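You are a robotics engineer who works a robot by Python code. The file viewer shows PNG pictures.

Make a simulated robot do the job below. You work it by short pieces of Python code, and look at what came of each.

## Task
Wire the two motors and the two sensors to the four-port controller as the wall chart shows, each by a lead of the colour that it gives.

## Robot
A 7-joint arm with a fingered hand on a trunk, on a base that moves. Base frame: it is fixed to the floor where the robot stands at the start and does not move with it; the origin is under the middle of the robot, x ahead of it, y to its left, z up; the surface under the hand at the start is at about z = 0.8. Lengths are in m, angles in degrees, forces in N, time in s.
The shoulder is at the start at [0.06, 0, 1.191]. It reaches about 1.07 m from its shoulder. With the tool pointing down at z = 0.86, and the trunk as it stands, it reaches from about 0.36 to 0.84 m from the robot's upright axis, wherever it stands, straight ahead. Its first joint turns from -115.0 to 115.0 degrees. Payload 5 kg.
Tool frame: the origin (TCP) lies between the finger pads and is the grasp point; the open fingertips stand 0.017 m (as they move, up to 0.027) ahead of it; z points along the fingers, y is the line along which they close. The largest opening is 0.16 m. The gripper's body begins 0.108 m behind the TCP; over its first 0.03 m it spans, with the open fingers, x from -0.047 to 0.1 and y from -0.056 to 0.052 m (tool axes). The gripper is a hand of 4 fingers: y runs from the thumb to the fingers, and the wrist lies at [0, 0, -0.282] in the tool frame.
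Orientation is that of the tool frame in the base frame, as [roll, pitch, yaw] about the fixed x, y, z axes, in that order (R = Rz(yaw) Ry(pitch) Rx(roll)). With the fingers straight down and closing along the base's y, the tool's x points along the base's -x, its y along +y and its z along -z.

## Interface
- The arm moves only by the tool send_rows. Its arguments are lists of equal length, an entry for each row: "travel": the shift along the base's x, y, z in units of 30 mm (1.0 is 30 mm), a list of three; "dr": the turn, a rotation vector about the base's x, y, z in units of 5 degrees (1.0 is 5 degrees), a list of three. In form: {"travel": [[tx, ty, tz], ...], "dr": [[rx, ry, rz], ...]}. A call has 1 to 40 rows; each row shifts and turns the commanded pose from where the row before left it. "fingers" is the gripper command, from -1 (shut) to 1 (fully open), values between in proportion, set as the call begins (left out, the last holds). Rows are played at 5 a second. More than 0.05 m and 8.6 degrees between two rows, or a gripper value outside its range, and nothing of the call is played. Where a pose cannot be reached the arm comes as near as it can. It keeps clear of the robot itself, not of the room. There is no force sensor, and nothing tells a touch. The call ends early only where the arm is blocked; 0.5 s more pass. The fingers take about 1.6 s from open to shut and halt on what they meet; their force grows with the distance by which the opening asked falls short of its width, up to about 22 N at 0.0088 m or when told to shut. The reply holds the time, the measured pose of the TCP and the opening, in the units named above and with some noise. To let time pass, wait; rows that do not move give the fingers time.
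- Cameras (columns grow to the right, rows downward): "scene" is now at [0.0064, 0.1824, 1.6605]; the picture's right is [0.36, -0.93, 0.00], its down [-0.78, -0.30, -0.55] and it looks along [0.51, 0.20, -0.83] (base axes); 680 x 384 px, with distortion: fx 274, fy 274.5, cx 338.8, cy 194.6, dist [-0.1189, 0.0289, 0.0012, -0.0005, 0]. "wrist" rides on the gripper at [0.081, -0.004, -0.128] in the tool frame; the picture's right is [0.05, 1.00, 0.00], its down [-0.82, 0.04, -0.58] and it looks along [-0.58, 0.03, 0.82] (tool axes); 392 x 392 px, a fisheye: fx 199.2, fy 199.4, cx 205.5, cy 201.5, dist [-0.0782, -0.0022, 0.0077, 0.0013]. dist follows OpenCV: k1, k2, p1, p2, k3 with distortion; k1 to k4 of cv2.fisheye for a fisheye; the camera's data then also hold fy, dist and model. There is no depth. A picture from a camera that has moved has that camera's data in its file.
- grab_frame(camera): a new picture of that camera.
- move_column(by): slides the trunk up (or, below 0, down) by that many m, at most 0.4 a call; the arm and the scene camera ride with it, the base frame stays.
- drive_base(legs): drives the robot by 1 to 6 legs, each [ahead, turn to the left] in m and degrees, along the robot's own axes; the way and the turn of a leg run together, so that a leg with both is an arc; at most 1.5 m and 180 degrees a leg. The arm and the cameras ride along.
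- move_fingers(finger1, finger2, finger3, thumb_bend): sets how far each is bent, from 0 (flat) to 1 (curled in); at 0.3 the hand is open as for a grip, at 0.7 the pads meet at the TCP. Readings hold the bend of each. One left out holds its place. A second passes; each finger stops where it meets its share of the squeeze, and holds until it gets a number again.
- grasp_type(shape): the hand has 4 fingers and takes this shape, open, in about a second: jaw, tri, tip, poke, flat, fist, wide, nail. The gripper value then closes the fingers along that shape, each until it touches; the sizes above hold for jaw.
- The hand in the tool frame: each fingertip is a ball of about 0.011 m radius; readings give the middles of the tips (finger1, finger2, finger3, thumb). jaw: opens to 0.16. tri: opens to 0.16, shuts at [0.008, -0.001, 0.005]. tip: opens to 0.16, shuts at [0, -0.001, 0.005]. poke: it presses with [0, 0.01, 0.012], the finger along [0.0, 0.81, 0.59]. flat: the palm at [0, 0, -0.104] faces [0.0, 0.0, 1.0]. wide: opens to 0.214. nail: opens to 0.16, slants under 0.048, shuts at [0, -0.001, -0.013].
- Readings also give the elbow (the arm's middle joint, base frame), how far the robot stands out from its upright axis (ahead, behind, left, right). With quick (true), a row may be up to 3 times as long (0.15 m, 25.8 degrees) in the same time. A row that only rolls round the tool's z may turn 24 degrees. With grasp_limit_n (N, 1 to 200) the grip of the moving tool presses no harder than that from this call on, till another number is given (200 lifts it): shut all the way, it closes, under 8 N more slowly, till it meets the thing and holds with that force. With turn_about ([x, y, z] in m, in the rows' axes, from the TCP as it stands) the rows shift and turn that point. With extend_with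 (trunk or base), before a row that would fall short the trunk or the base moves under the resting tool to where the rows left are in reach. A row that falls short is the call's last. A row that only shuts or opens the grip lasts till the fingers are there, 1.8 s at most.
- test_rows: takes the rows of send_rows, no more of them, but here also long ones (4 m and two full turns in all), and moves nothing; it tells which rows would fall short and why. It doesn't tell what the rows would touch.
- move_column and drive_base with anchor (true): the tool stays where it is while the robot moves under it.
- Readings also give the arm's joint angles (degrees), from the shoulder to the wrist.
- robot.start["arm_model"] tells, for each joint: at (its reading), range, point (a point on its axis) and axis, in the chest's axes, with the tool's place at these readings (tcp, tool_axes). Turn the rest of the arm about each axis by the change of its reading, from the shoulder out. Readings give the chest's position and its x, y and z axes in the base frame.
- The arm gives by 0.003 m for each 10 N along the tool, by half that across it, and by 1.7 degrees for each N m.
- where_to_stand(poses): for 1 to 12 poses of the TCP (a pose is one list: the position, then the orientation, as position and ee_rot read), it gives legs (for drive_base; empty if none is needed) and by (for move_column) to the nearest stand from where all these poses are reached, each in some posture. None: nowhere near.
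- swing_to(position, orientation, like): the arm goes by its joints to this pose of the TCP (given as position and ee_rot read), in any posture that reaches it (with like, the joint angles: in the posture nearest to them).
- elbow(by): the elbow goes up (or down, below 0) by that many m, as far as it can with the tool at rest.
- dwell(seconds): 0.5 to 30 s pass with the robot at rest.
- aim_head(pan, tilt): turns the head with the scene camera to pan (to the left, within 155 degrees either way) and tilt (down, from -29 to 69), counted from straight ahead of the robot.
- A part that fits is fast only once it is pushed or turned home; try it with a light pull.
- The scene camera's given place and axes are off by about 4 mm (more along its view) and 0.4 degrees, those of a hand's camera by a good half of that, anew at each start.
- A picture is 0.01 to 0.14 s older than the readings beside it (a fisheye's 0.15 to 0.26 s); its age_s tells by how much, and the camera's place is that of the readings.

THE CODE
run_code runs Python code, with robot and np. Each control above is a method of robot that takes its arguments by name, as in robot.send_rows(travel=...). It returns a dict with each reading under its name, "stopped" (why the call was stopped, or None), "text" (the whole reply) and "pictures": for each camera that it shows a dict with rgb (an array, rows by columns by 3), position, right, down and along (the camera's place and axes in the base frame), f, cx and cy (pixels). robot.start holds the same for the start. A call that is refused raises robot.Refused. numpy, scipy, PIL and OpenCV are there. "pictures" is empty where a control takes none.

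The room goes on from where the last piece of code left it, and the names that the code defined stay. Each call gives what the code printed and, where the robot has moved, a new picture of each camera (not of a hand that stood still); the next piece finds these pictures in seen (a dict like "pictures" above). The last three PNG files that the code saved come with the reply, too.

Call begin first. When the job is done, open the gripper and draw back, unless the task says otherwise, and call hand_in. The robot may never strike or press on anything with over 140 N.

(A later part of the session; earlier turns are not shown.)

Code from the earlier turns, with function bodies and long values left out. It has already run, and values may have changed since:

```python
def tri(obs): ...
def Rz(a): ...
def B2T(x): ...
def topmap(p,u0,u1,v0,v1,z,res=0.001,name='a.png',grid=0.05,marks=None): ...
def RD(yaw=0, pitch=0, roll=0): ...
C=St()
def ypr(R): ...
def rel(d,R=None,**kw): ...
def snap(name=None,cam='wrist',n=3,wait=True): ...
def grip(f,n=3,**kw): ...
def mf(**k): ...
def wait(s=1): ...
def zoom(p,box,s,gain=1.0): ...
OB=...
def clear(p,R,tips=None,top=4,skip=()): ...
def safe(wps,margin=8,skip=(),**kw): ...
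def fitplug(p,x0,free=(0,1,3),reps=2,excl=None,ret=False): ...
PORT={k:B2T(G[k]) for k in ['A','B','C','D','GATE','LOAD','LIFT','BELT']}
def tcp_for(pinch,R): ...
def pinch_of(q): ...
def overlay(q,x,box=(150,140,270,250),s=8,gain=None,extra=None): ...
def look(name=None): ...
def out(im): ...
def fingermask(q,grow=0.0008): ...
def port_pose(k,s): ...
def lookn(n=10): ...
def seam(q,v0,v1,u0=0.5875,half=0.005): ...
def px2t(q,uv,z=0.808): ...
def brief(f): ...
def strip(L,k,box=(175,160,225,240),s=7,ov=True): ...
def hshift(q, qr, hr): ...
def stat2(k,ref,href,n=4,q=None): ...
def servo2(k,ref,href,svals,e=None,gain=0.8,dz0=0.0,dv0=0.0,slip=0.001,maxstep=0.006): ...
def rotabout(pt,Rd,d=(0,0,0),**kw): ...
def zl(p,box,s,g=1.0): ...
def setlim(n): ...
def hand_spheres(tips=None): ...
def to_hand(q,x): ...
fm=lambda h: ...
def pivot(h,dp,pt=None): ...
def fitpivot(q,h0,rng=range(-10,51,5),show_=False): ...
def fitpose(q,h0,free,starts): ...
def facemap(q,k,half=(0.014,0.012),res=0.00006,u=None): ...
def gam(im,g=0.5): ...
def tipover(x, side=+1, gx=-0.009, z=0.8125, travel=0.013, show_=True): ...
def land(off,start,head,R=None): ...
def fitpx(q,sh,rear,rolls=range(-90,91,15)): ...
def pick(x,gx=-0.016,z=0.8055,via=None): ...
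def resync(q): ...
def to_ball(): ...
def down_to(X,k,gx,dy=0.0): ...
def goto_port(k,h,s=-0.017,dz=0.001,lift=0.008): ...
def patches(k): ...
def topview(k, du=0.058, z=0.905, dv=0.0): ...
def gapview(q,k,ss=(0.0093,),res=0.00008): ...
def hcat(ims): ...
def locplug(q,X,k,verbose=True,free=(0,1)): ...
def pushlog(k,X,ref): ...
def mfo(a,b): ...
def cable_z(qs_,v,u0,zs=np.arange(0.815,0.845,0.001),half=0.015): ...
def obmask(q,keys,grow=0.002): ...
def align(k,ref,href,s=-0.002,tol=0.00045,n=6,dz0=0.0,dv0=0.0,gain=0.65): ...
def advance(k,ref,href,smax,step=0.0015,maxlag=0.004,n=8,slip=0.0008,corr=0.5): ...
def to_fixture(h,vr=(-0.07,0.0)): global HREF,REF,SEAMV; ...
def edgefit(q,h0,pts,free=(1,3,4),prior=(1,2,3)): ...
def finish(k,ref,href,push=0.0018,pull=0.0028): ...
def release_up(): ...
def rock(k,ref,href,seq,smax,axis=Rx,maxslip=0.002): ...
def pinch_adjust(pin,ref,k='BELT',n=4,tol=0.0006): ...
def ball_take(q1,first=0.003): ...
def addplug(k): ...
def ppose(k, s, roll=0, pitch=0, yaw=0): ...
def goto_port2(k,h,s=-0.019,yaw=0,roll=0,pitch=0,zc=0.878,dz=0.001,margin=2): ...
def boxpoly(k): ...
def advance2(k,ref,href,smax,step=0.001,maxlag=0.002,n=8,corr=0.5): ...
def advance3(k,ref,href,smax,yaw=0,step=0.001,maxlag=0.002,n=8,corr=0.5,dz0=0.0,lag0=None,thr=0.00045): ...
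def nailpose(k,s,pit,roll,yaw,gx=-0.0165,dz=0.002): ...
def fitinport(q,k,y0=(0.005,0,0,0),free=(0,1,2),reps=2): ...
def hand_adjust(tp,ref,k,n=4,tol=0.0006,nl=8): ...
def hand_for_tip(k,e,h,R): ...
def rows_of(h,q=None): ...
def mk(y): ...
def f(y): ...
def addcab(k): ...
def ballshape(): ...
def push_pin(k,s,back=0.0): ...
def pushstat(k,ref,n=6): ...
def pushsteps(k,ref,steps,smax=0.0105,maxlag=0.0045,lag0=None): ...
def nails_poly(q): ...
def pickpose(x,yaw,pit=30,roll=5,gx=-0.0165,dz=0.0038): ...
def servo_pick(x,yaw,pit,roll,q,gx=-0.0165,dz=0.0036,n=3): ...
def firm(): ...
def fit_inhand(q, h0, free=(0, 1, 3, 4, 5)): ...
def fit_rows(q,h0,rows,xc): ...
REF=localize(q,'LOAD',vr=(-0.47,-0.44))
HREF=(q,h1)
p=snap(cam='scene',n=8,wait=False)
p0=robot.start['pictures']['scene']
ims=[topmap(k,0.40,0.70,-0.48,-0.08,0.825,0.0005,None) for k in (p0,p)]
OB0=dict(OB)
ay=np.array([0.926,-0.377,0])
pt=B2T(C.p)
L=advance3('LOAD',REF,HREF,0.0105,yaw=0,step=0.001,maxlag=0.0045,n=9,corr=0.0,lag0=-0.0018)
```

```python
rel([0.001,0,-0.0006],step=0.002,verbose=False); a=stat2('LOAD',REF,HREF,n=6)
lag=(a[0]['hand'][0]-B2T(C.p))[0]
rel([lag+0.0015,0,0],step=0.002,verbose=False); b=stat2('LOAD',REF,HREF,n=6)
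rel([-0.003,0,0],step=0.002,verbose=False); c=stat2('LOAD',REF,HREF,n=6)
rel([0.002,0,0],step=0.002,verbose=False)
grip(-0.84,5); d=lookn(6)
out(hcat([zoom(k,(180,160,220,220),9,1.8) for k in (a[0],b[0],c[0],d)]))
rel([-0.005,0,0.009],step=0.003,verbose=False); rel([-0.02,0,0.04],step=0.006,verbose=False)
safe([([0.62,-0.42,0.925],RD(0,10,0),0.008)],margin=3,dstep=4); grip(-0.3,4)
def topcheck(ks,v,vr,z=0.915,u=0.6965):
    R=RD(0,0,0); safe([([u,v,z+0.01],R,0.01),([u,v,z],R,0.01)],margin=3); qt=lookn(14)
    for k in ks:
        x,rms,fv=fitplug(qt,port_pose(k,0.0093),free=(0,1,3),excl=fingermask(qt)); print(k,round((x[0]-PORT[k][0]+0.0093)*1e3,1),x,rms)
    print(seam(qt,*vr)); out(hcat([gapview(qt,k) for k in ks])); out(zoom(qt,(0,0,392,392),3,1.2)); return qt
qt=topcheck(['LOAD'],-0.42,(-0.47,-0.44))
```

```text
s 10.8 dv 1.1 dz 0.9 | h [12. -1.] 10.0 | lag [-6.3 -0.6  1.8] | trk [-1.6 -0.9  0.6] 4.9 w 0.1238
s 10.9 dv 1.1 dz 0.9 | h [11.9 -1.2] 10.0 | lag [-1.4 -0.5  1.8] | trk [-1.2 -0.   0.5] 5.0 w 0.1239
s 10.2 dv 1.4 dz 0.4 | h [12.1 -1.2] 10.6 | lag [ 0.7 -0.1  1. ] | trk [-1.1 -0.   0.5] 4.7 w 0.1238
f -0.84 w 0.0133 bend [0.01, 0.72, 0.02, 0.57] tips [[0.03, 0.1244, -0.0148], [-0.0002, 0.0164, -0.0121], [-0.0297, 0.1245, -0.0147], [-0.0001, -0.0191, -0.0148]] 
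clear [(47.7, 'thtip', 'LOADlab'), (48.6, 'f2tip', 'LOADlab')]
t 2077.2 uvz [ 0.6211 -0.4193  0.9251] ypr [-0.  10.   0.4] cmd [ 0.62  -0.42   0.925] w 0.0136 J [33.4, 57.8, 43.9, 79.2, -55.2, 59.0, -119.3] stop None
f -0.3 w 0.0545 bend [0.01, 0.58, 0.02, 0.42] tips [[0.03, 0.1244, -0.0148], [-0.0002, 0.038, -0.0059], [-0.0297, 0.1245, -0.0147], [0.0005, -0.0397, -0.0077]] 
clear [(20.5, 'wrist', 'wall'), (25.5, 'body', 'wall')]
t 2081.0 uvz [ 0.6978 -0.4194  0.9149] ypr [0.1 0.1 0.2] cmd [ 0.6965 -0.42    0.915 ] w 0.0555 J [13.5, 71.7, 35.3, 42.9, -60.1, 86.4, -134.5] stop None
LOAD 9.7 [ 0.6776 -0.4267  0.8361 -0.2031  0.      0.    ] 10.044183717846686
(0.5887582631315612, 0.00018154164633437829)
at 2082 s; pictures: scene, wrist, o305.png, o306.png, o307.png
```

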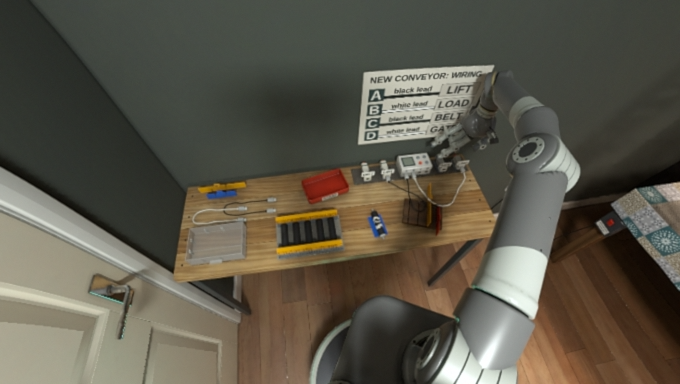

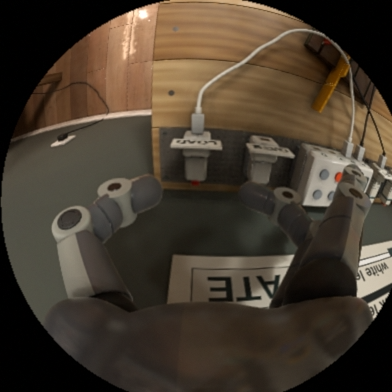

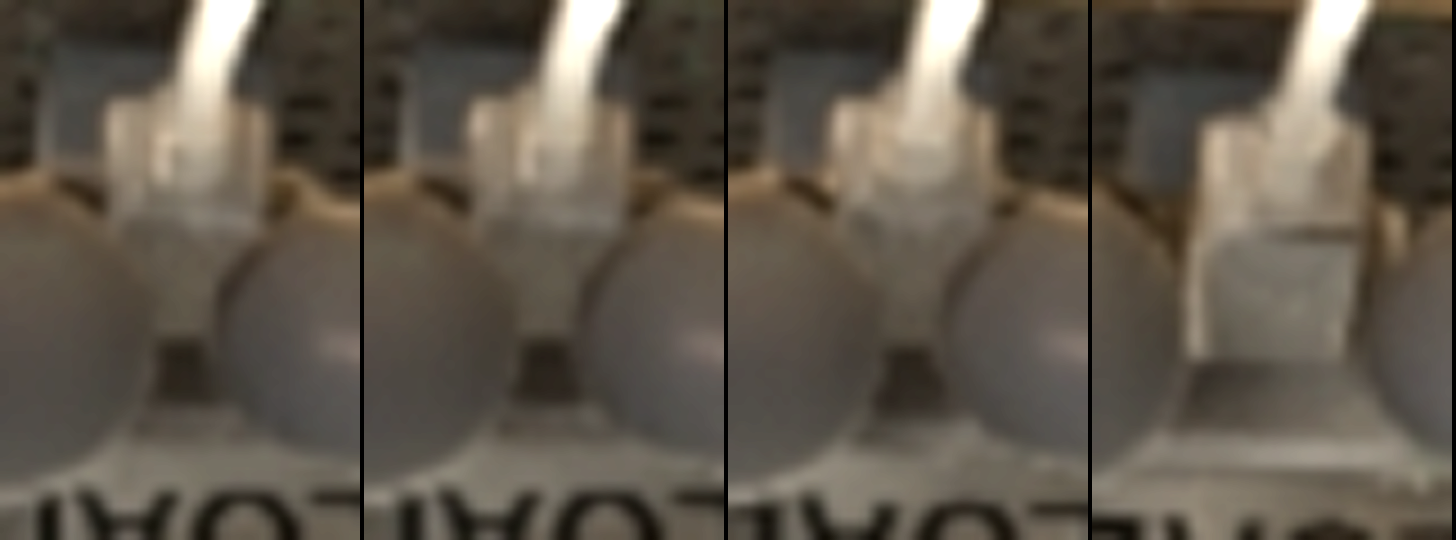

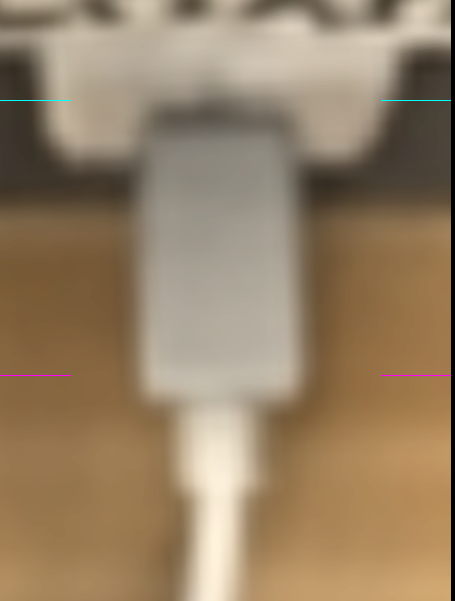

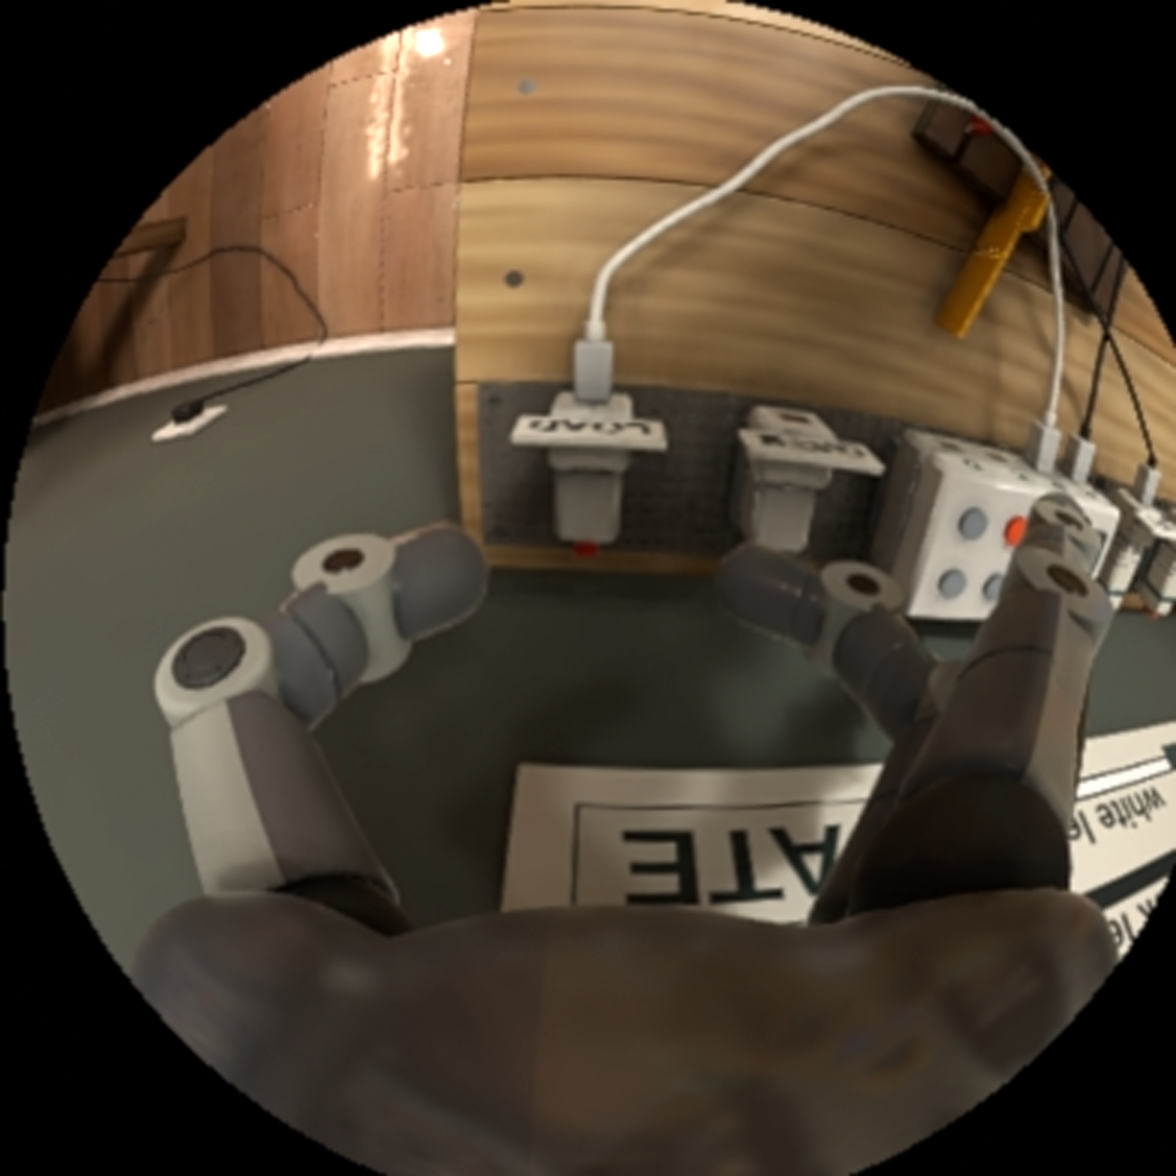

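```python
addplug('LOAD'); addcab('LOAD'); resync(qt)
safe([([0.63,-0.40,0.94],None,0.012),([0.60,-0.26,0.94],RD(-22,0,0),0.012)],margin=4)
qr1=lookn(8); out(zoom(qr1,(0,0,392,392),3.5,1.2))
safe([([0.53,-0.28,0.93],RD(-100,0,0),0.012)],margin=4,dstep=7)
qr2=lookn(8); out(zoom(qr2,(0,0,392,392),3.5,1.2))
```

```text
clear [(29.0, 'wrist', 'wall'), (34.0, 'body', 'wall')]
t 2085.7 uvz [ 0.5994 -0.2583  0.9394] ypr [-21.9   0.1   0.2] cmd [ 0.6  -0.26  0.94] w 0.0555 J [20.4, 46.9, 39.4, 93.1, -51.9, 61.8, -82.8] stop None
clear [(67.0, 'f3', 'GATElab'), (67.1, 'f3', 'ctrl')]
t 2089.1 uvz [ 0.531  -0.2777  0.9297] ypr [-100.1   -0.     0.4] cmd [ 0.53 -0.28  0.93] w 0.0555 J [18.7, 37.6, 26.7, 105.1, -36.7, 49.4, -11.9] stop None
at 2090 s; pictures: scene, wrist, o308.png, o309.png
```

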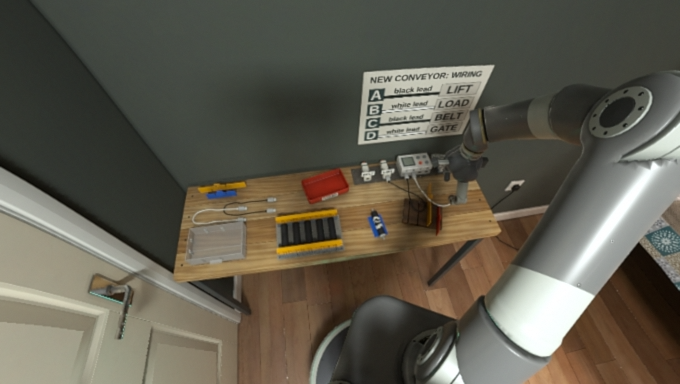

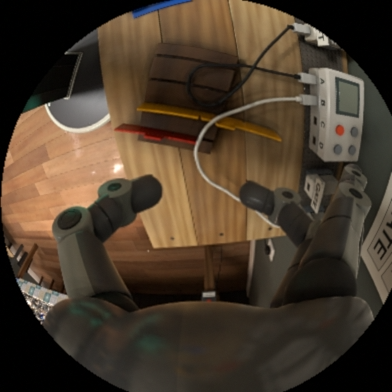

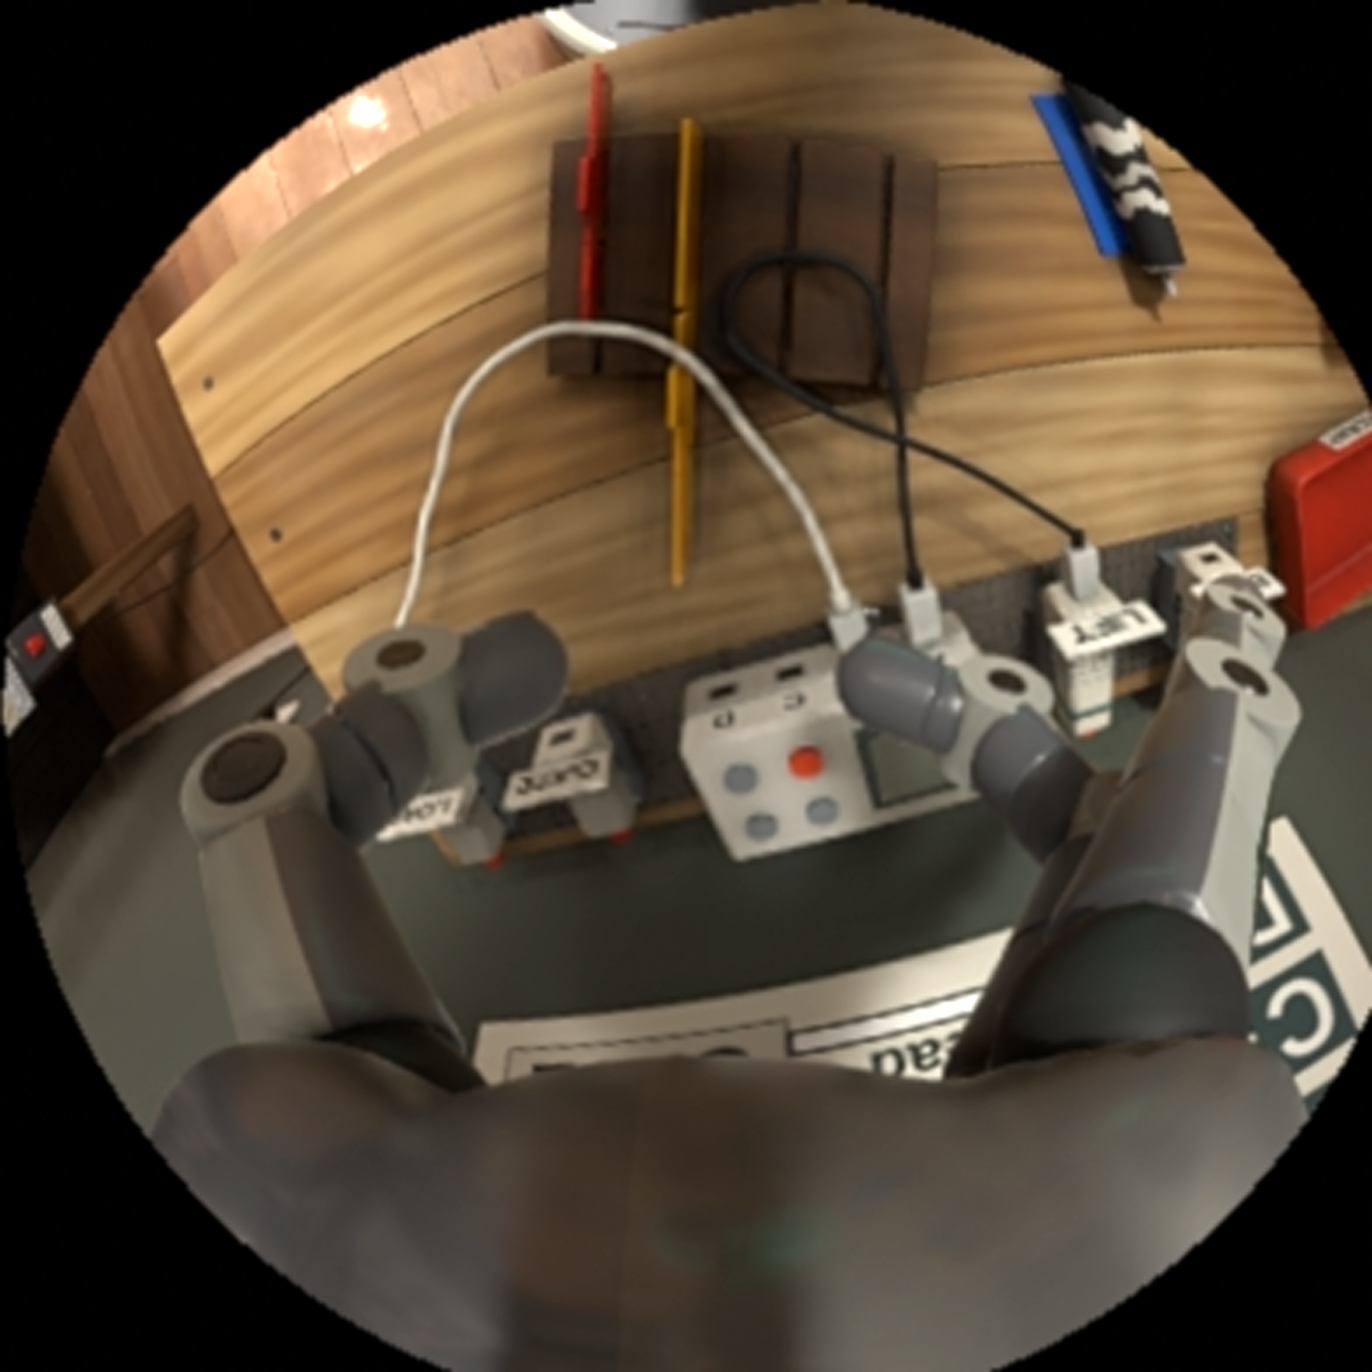

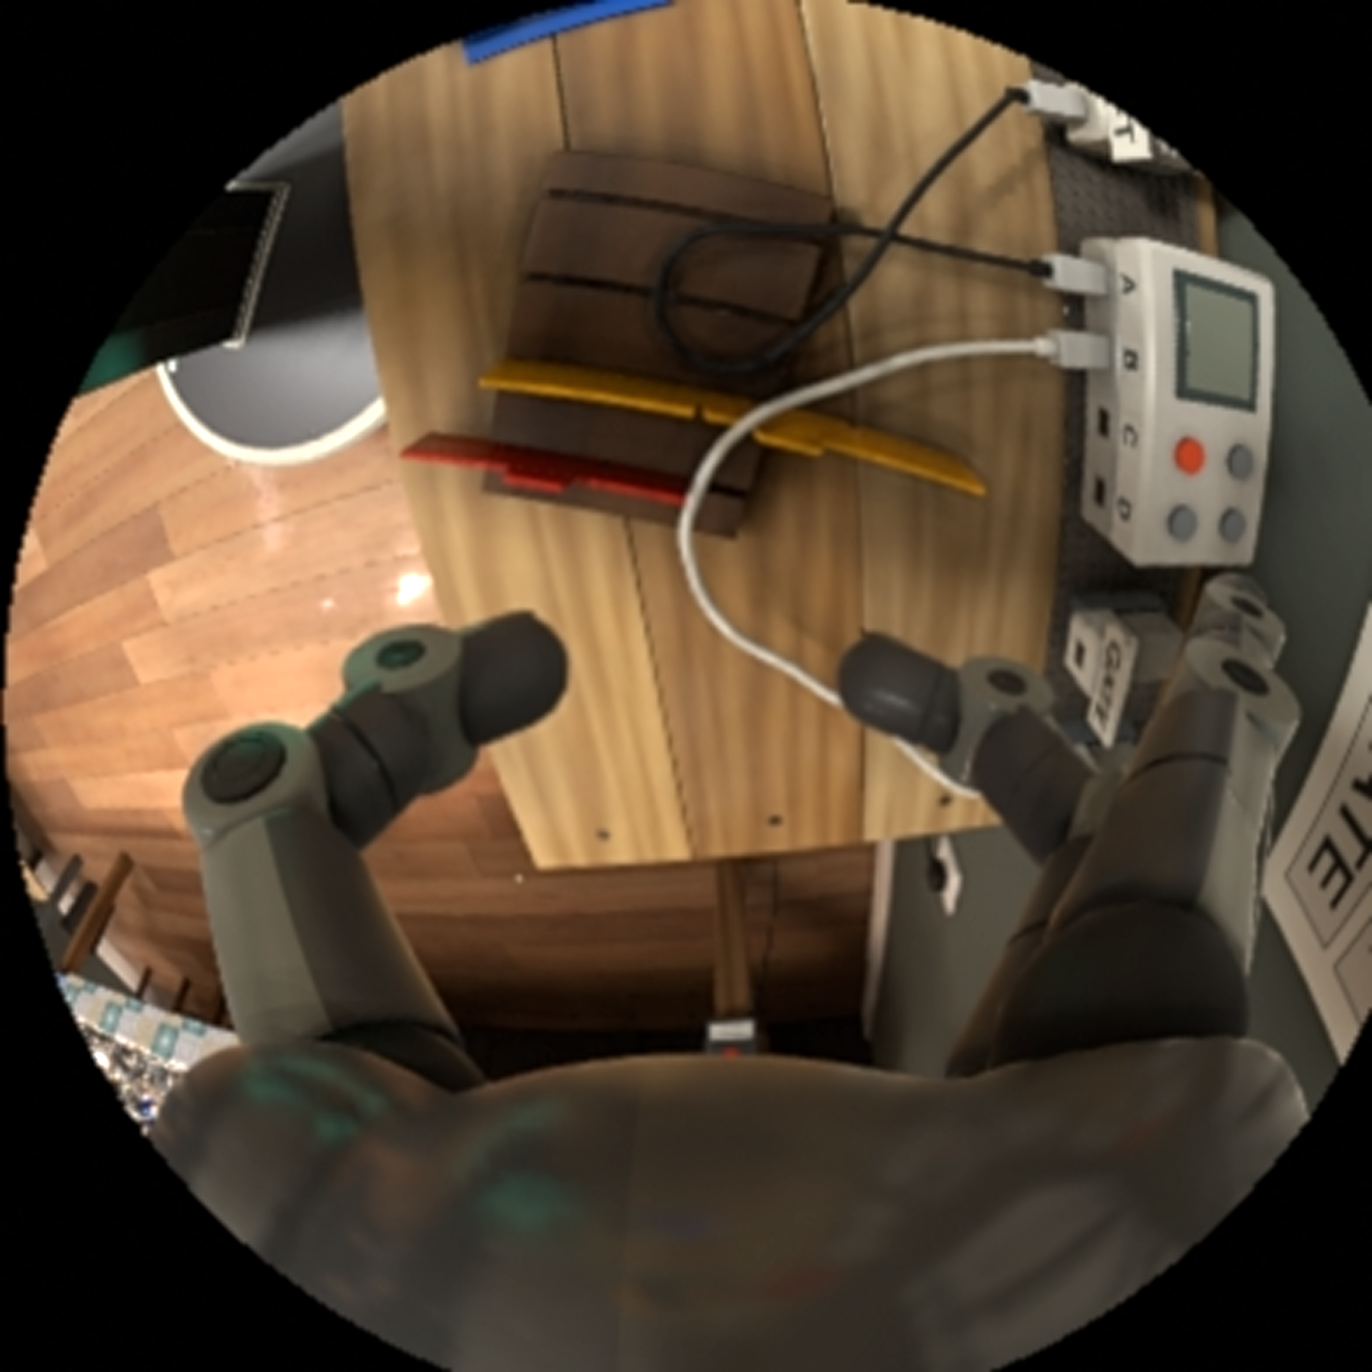

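```python
def tr2(a,b,s=3.5):
    X,e=tri([(qr1,(np.array(a)+.5)/s-.5),(qr2,(np.array(b)+.5)/s-.5)]); return B2T(X).round(4),e
for n,a,b in (('yfar',(678,583),(985,491)),('ynear',(688,120),(483,382)),('rnear',(598,66),(404,455)),('rfar',(586,320),(686,502)),('ytabfar',(672,428),(820,453)),('rtabnear',(585,158),(503,482)),('rtabfar',(583,212),(562,490)),('cab',(683,355),(755,418)),('cabapex',(570,327),(686,530))):
    print(n,*tr2(a,b))
for k in('yellow','red','ytab','rtab'):
    c,h,y=OB0[k]; d=Rz(y)[:,0]; print(k,(c-d*h[0]).round(4),(c+d*h[0]).round(4),c[2]+h[2])
```

```text
yfar [ 0.635  -0.2834  0.8174] [array([0. , 0.8]), array([-0.8, -0.3])]
ynear [ 0.4624 -0.2177  0.8353] [array([-0.1,  0.6]), array([-0.7, -0.1])]
rnear [ 0.4245 -0.2371  0.8301] [array([-0.1,  0.3]), array([-0.3, -0.1])]
rfar [ 0.5226 -0.2752  0.829 ] [array([-0. ,  0.6]), array([-0.6, -0.2])]
ytabfar [ 0.5698 -0.2606  0.8358] [array([-0. ,  0.2]), array([-0.2, -0.1])]
rtabnear [ 0.4667 -0.2521  0.8477] [array([-0. ,  0.3]), array([-0.3, -0.1])]
rtabfar [ 0.4853 -0.2596  0.8453] [array([-0. ,  0.1]), array([-0.1, -0. ])]
cab [ 0.5493 -0.2503  0.8149] [array([-0. ,  1.1]), array([-1.2, -0.3])]
cabapex [ 0.5234 -0.2756  0.8559] [array([-0.1,  0.8]), array([-0.8, -0.2])]
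yellow [ 0.592 -0.261  0.819] [ 0.425 -0.193  0.819] 0.8379999999999999
red [ 0.547  -0.279   0.8185] [ 0.44   -0.235   0.8185] 0.837
ytab [ 0.54  -0.24   0.825] [ 0.49  -0.22   0.825] 0.8499999999999999
rtab [ 0.51   -0.264   0.8245] [ 0.48   -0.252   0.8245] 0.849
at 2090 s; pictures: none, as the robot has not moved
```

```python
yfar=np.array([0.635,-0.2834,0.0]); ay=np.array([0.9285,-0.371,0])
for k,dd in (('yellow',0.046),('ytab',0.035),('red',-0.02),('rtab',-0.022)):
    c,h,y=OB0[k]; OB[k]=(c+ay*dd+[0,-0.004,0],h,y)
TBALL=[[0.03,0.126,-0.0166],[0,0.011,0.006],[-0.0295,-0.0255,-0.0522],[0,-0.0144,0.004]]
SKY=(('f2tip','yellow'),('thtip','yellow'),('f2','yellow'),('th','yellow'))
for yaw,pit,roll in ((-10,25,10),(0,25,10),(0,28,12),(-10,30,12),(5,25,10)):
    R=RD(yaw,pit,roll); print(yaw,pit,roll)
    for d in (0.017,0.010,-0.015,-0.036):
        pin=yfar+ay*d+[0,0,0.8175]; print('   ',d,clear(tcp_for(pin,R),R,tips=TBALL,skip=SKY,top=4))
```

```text
-10 25 10
    0.017 [(1.3, 'thtip', 'table'), (5.6, 'f2tip', 'table'), (6.7, 'f3', 'ctrl'), (9.7, 'th', 'table')]
    0.01 [(1.3, 'thtip', 'table'), (5.6, 'f2tip', 'table'), (9.7, 'th', 'table'), (12.9, 'f3', 'ctrl')]
    -0.015 [(1.3, 'thtip', 'table'), (5.6, 'f2tip', 'table'), (9.7, 'th', 'table'), (15.2, 'f2', 'table')]
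    -0.036 [(1.3, 'thtip', 'table'), (5.6, 'f2tip', 'table'), (9.7, 'th', 'table'), (12.8, 'f2', 'ytab')]
0 25 10
    0.017 [(1.3, 'thtip', 'table'), (5.6, 'f2tip', 'table'), (6.6, 'f3', 'ctrl'), (9.7, 'th', 'table')]
    0.01 [(1.3, 'thtip', 'table'), (5.6, 'f2tip', 'table'), (9.7, 'th', 'table'), (13.0, 'f3', 'ctrl')]
    -0.015 [(1.3, 'thtip', 'table'), (5.6, 'f2tip', 'table'), (9.7, 'th', 'table'), (15.2, 'f2', 'table')]
    -0.036 [(1.3, 'thtip', 'table'), (5.6, 'f2tip', 'table'), (7.4, 'f2', 'ytab'), (9.7, 'th', 'table')]
0 28 12
    0.017 [(1.1, 'thtip', 'table'), (6.4, 'f2tip', 'table'), (8.8, 'th', 'table'), (9.4, 'f3', 'ctrl')]
    0.01 [(1.1, 'thtip', 'table'), (6.4, 'f2tip', 'table'), (8.8, 'th', 'table'), (15.6, 'f2', 'table')]
    -0.015 [(1.1, 'thtip', 'table'), (6.4, 'f2tip', 'table'), (8.8, 'th', 'table'), (15.6, 'f2', 'table')]
    -0.036 [(1.1, 'thtip', 'table'), (5.6, 'f2', 'ytab'), (6.4, 'f2tip', 'table'), (8.8, 'th', 'table')]
-10 30 12
    0.017 [(1.3, 'thtip', 'table'), (6.6, 'f2tip', 'table'), (8.7, 'th', 'table'), (11.9, 'f3', 'ctrl')]
    0.01 [(1.3, 'thtip', 'table'), (6.6, 'f2tip', 'table'), (8.7, 'th', 'table'), (15.5, 'f2', 'table')]
    -0.015 [(1.3, 'thtip', 'table'), (6.6, 'f2tip', 'table'), (8.7, 'th', 'table'), (15.5, 'f2', 'table')]
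    -0.036 [(1.3, 'thtip', 'table'), (6.6, 'f2tip', 'table'), (8.7, 'th', 'table'), (10.4, 'f2', 'ytab')]
5 25 10
    0.017 [(1.3, 'thtip', 'table'), (5.6, 'f2tip', 'table'), (6.0, 'f3', 'ctrl'), (9.7, 'th', 'table')]
    0.01 [(1.3, 'thtip', 'table'), (5.6, 'f2tip', 'table'), (9.7, 'th', 'table'), (11.9, 'f3', 'ctrl')]
    -0.015 [(1.3, 'thtip', 'table'), (5.6, 'f2tip', 'table'), (9.7, 'th', 'table'), (15.2, 'f2', 'table')]
    -0.036 [(1.3, 'thtip', 'table'), (4.6, 'f2', 'ytab'), (5.6, 'f2tip', 'table'), (9.7, 'th', 'table')]
at 2090 s; pictures: none, as the robot has not moved
```

```python
resync(qr2); safe([([0.58,-0.29,0.93],RD(-10,10,0),0.012)],margin=4,dstep=7)
ballshape(); setlim(200); mfo(0.68,0.68); mf(finger2=0.703,thumb_bend=0.69); wait(0.5)
RY=RD(-12,26,7); pin=yfar+ay*0.016+[0,0,0.8195]
safe([(tcp_for(pin+[-0.02,0,0.07],RY),RY,0.008),(tcp_for(pin+[0,0,0.022],RY),RY,0.005)],margin=3,dstep=4)
qy=lookn(8); print(pinch_of(qy)-pin,clear(*qy['hand'],top=3))
P_=np.array([yfar+[0,0,0.8174],yfar+[0,0,0.8002]])
out(overlay(qy,None,box=(150,100,260,230),s=7,extra=[P_])); out(zoom(qy,(0,0,392,392),3,1.2))
```

```text
clear [(67.6, 'f1', 'ctrl'), (67.7, 'f3', 'GATElab')]
t 2092.6 uvz [ 0.5771 -0.2926  0.9312] ypr [-9.7 10.1  0.2] cmd [ 0.58 -0.29  0.93] w 0.0555 J [31.4, 44.2, 43.8, 104.4, -55.2, 44.7, -86.9] stop None
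f -0.72 w 0.0233 bend [0.02, 0.65, 0.02, 0.64] tips [[0.0301, 0.124, -0.0145], [-0.0002, 0.0215, 0.0056], [-0.0301, 0.1231, -0.0137], [0.0002, -0.0243, 0.0042]] 
{'finger3': 1.0, 'finger2': 0.64, 'thumb_bend': 0.64, 'finger1': 0.0} w 0.1404 bend [0.0, 0.64, 0.27, 0.64] tips [[0.0306, 0.1262, -0.0155], [-0.0004, 0.0226, 0.0063], [-0.0301, 0.0936, 0.0062], [0.0004, -0.0254, 0.0044]] 
curled after 3 [0.0, 0.64, 1.0, 0.64] [[0.0306, 0.1262, -0.0155], [-0.0004, 0.0226, 0.0063], [-0.0298, -0.0254, -0.0531], [0.0004, -0.0254, 0.0044]]
lim 200 [0.0, 0.64, 1.0, 0.64] [[0.0306, 0.1262, -0.0155], [-0.0004, 0.0226, 0.0063], [-0.0298, -0.0254, -0.0531], [0.0004, -0.0254, 0.0044]]
{'finger2': 0.68, 'thumb_bend': 0.68} w 0.1326 bend [0.0, 0.68, 1.0, 0.67] tips [[0.0306, 0.1262, -0.0155], [0.0002, 0.0148, 0.0061], [-0.0298, -0.0254, -0.0531], [0.0004, -0.0164, 0.0041]] 
{'finger2': 0.703, 'thumb_bend': 0.69} w 0.1308 bend [0.0, 0.7, 1.0, 0.68] tips [[0.0306, 0.1262, -0.0155], [-0.0007, 0.0112, 0.0066], [-0.0298, -0.0254, -0.0531], [0.0002, -0.0155, 0.004]] 
w 0.1308 bend [0.0, 0.7, 1.0, 0.68] tips [[0.0306, 0.1262, -0.0155], [-0.0007, 0.0112, 0.0066], [-0.0298, -0.0254, -0.0531], [0.0002, -0.0155, 0.004]]
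clear [(8.1, 'f2tip', 'yellow'), (10.2, 'f2', 'yellow')]
t 2115.0 uvz [ 0.6466 -0.2901  0.8465] ypr [-11.8  25.7   7.4] cmd [ 0.6475 -0.2889  0.8465] w 0.1308 J [26.6, 54.3, 34.3, 103.1, -57.5, 13.3, -68.0] stop None
[-0.0005 -0.0018  0.022 ] [(7.6, 'f2tip', 'yellow'), (9.2, 'f2', 'yellow'), (12.2, 'thtip', 'yellow')]
at 2116 s; pictures: scene, wrist, o310.png, o311.png
```

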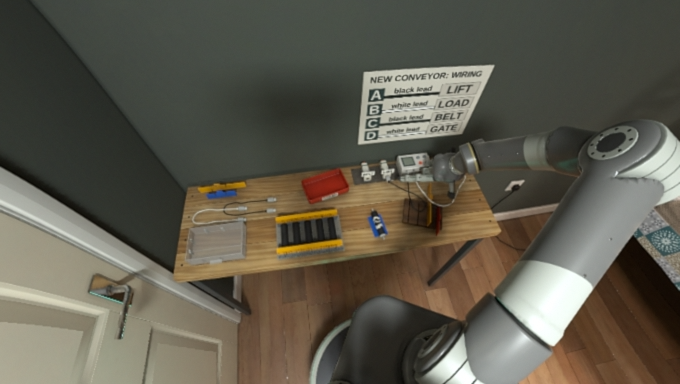

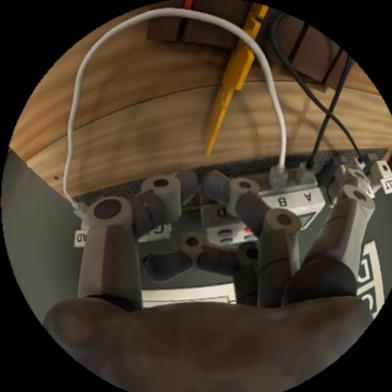

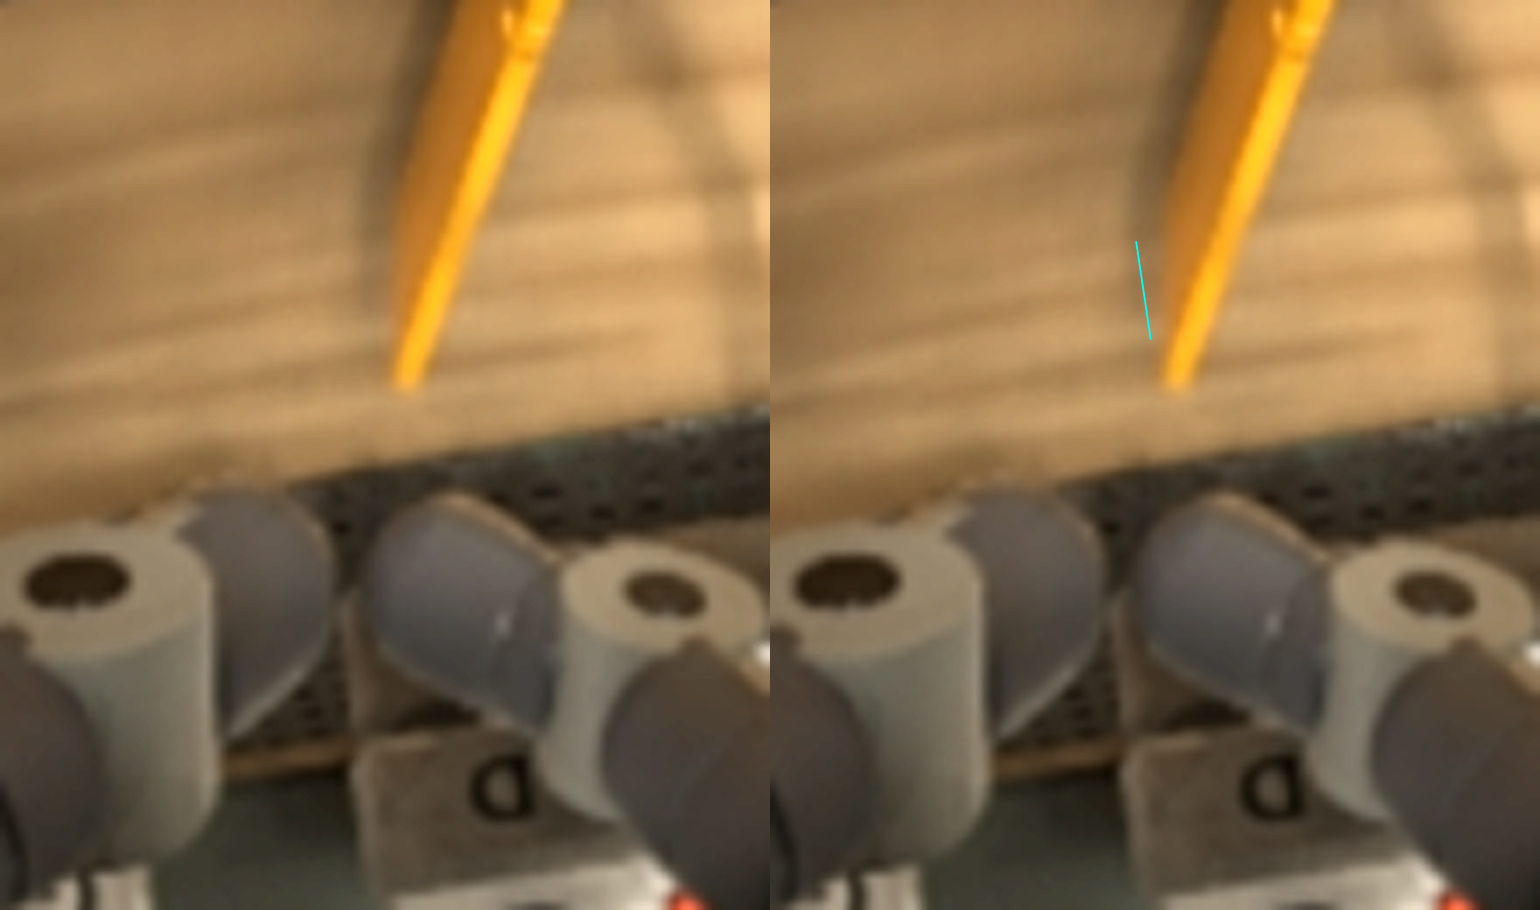

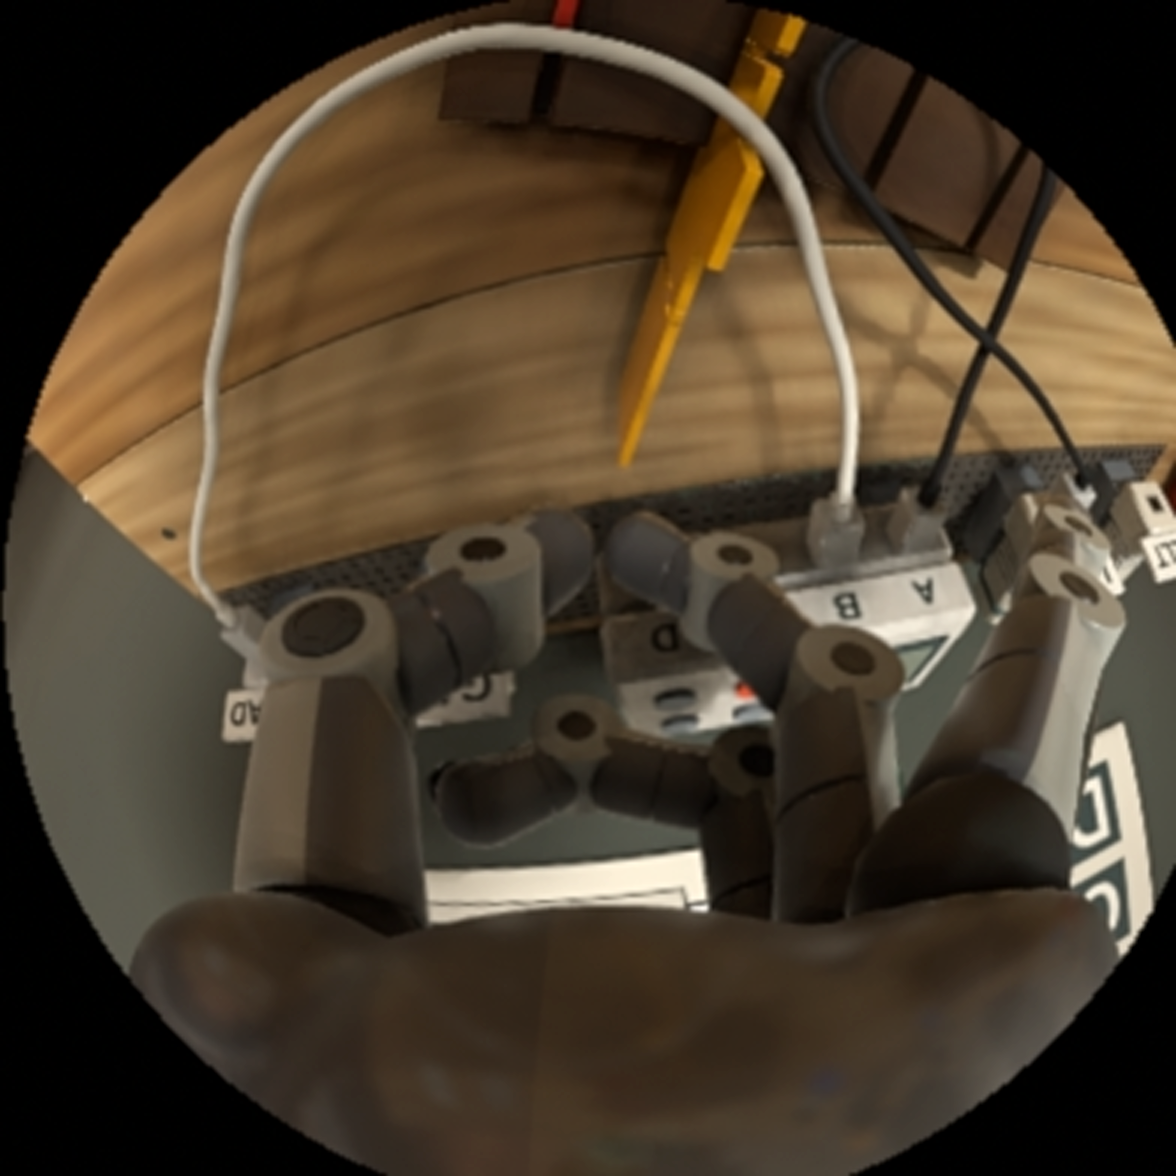

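```python
f=lambda a:(np.array(a)+.5)/3.5-.5
X,e=tri([(qr1,f((678,583))),(qr2,f((985,491))),(qy,np.array([207.8,155.0]))]); print(B2T(X),e)
print(px2t(qy,(206.3,127),0.8002))
```

```text
[ 0.6305 -0.2805  0.829 ] [array([0.5, 1. ]), array([-0.8,  0.5]), array([ 0.6, -0.8])]
[ 0.628  -0.2784  0.8002]
at 2116 s; pictures: none, as the robot has not moved
```

```python
yfar=np.array([0.630,-0.2803,0.0]); mf(finger2=0.715); wait(0.5)
t=np.array(C.last['fingertips']); yc=((t[1,1]-0.010)+(t[3,1]+0.012))/2; print(yc)
pin=yfar+ay*0.016+[0,-(yc+0.0005),0.8215]
rel(pin+[0,0,0.008]-pinch_of(qy),step=0.004,verbose=False); q=look(); rel(pin-pinch_of(q),step=0.003,verbose=False); q=look(); L=[q]; print(pinch_of(q)-pin)
for d in (0.011,0.014):
    rel(-ay*d,step=0.0025,verbose=False); L.append(look())
out(hcat([zoom(k,(140,40,290,230),4,1.2) for k in L]))
```

```text
{'finger2': 0.715} w 0.1276 bend [0.0, 0.71, 1.0, 0.39] tips [[0.0306, 0.1262, -0.0155], [0.0003, 0.0088, 0.0049], [-0.0298, -0.0254, -0.0531], [-0.0008, -0.012, 0.0011]] 
w 0.1264 bend [0.0, 0.71, 1.0, 0.7] tips [[0.0306, 0.1262, -0.0155], [0.0003, 0.0088, 0.0049], [-0.0298, -0.0254, -0.0531], [0.0001, -0.0106, -0.0009]]
0.00010000000000000026
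[ 0.0007 -0.0001  0.0012]
at 2124 s; pictures: scene, wrist, o312.png
```

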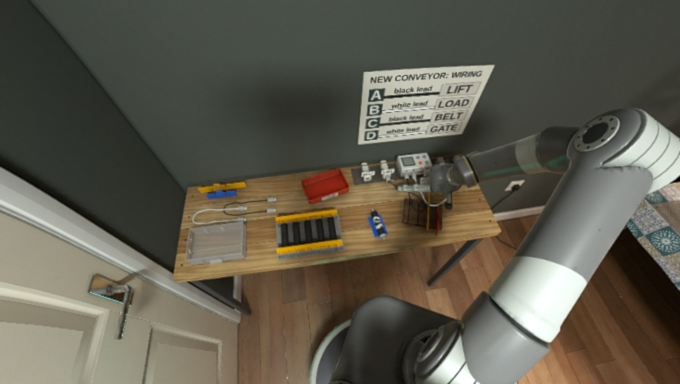

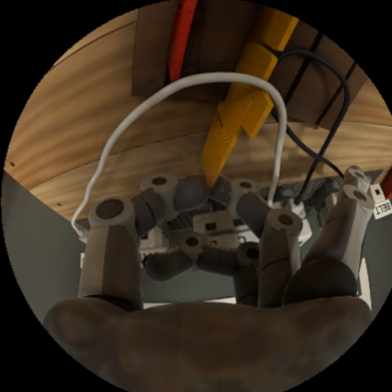

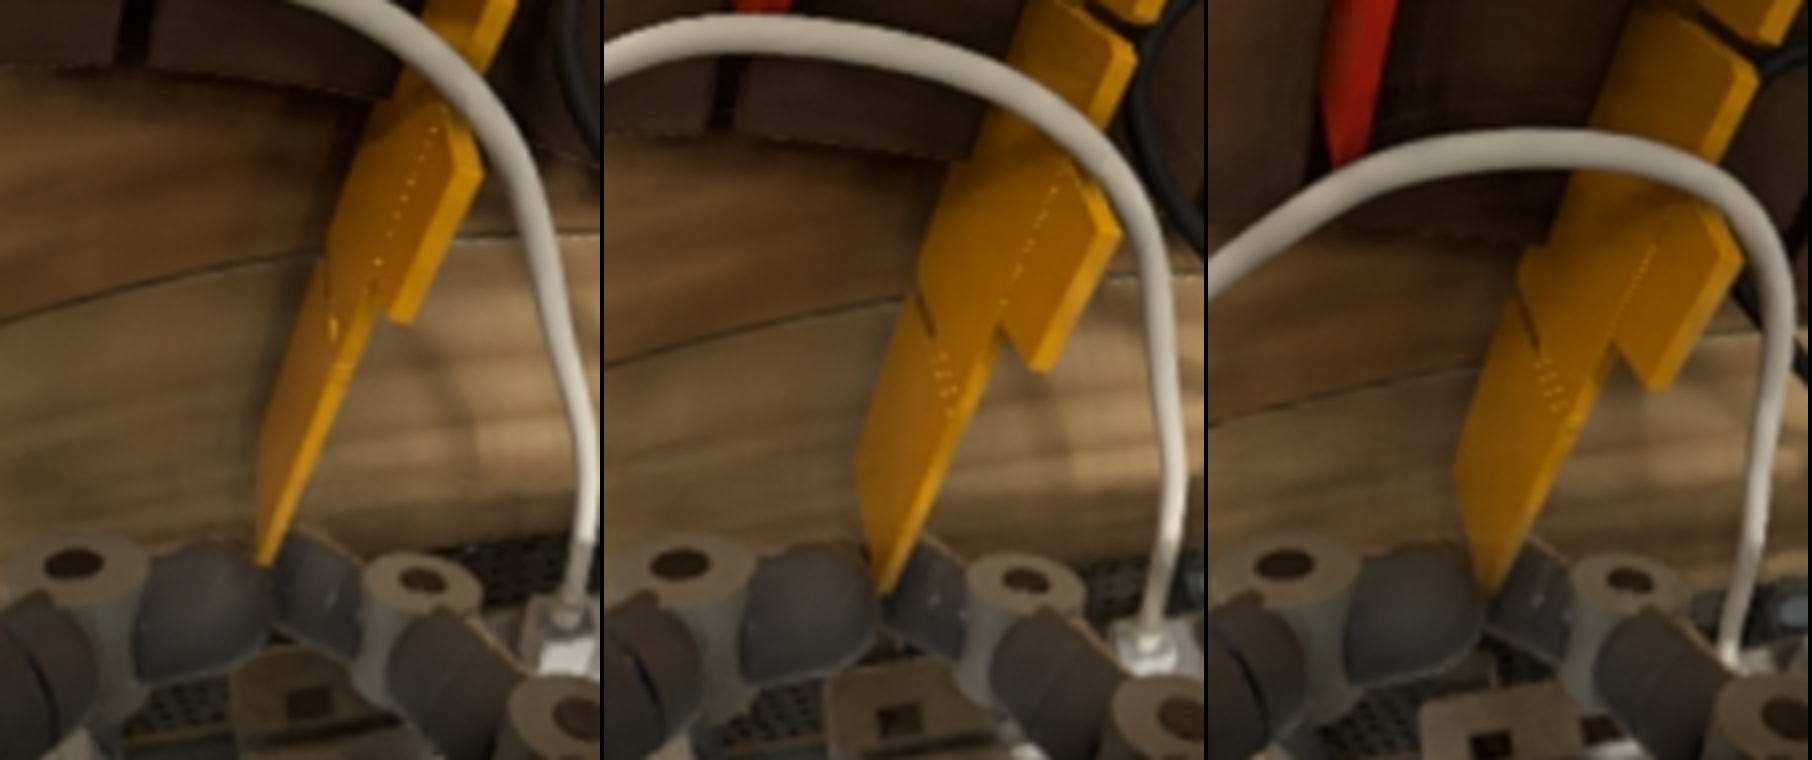

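```python
rel(ay*0.008,step=0.003,verbose=False); qa=look(); rel([0.0,0,0.04],step=0.005,verbose=False); qb=lookn(6); mfo(0.65,0.65)
safe([([0.58,-0.28,0.93],RD(-22,0,0),0.012)],margin=3); qr1=lookn(8); out(zoom(qr1,(0,0,392,260),4.5,1.2))
safe([([0.53,-0.32,0.92],RD(-100,0,0),0.012)],margin=4,dstep=7); qr2=lookn(8); out(zoom(qr2,(0,0,392,260),4.5,1.2))
out(zoom(qb,(0,0,392,260),4.5,1.2))
```

```text
{'finger2': 0.65, 'thumb_bend': 0.65} w 0.1356 bend [0.0, 0.65, 1.0, 0.65] tips [[0.0306, 0.1262, -0.0155], [0.0, 0.0213, 0.0061], [-0.0298, -0.0254, -0.0531], [0.0004, -0.0197, 0.0031]] 
clear [(24.7, 'thtip', 'yellow'), (27.6, 'f2tip', 'yellow')]
t 2131.5 uvz [ 0.5793 -0.2802  0.9301] ypr [-22.   -0.    0.3] cmd [ 0.58 -0.28  0.93] w 0.138 J [23.4, 46.7, 38.8, 95.2, -51.5, 59.7, -84.3] stop None
clear [(57.6, 'f1', 'GATElab'), (58.2, 'f1', 'ctrl')]
t 2134.7 uvz [ 0.5291 -0.3205  0.9222] ypr [-100.3   -0.     0.2] cmd [ 0.53 -0.32  0.92] w 0.138 J [20.1, 40.3, 24.4, 100.8, -36.0, 50.6, -17.2] stop None
at 2135 s; pictures: scene, wrist, o313.png, o314.png, o315.png
```

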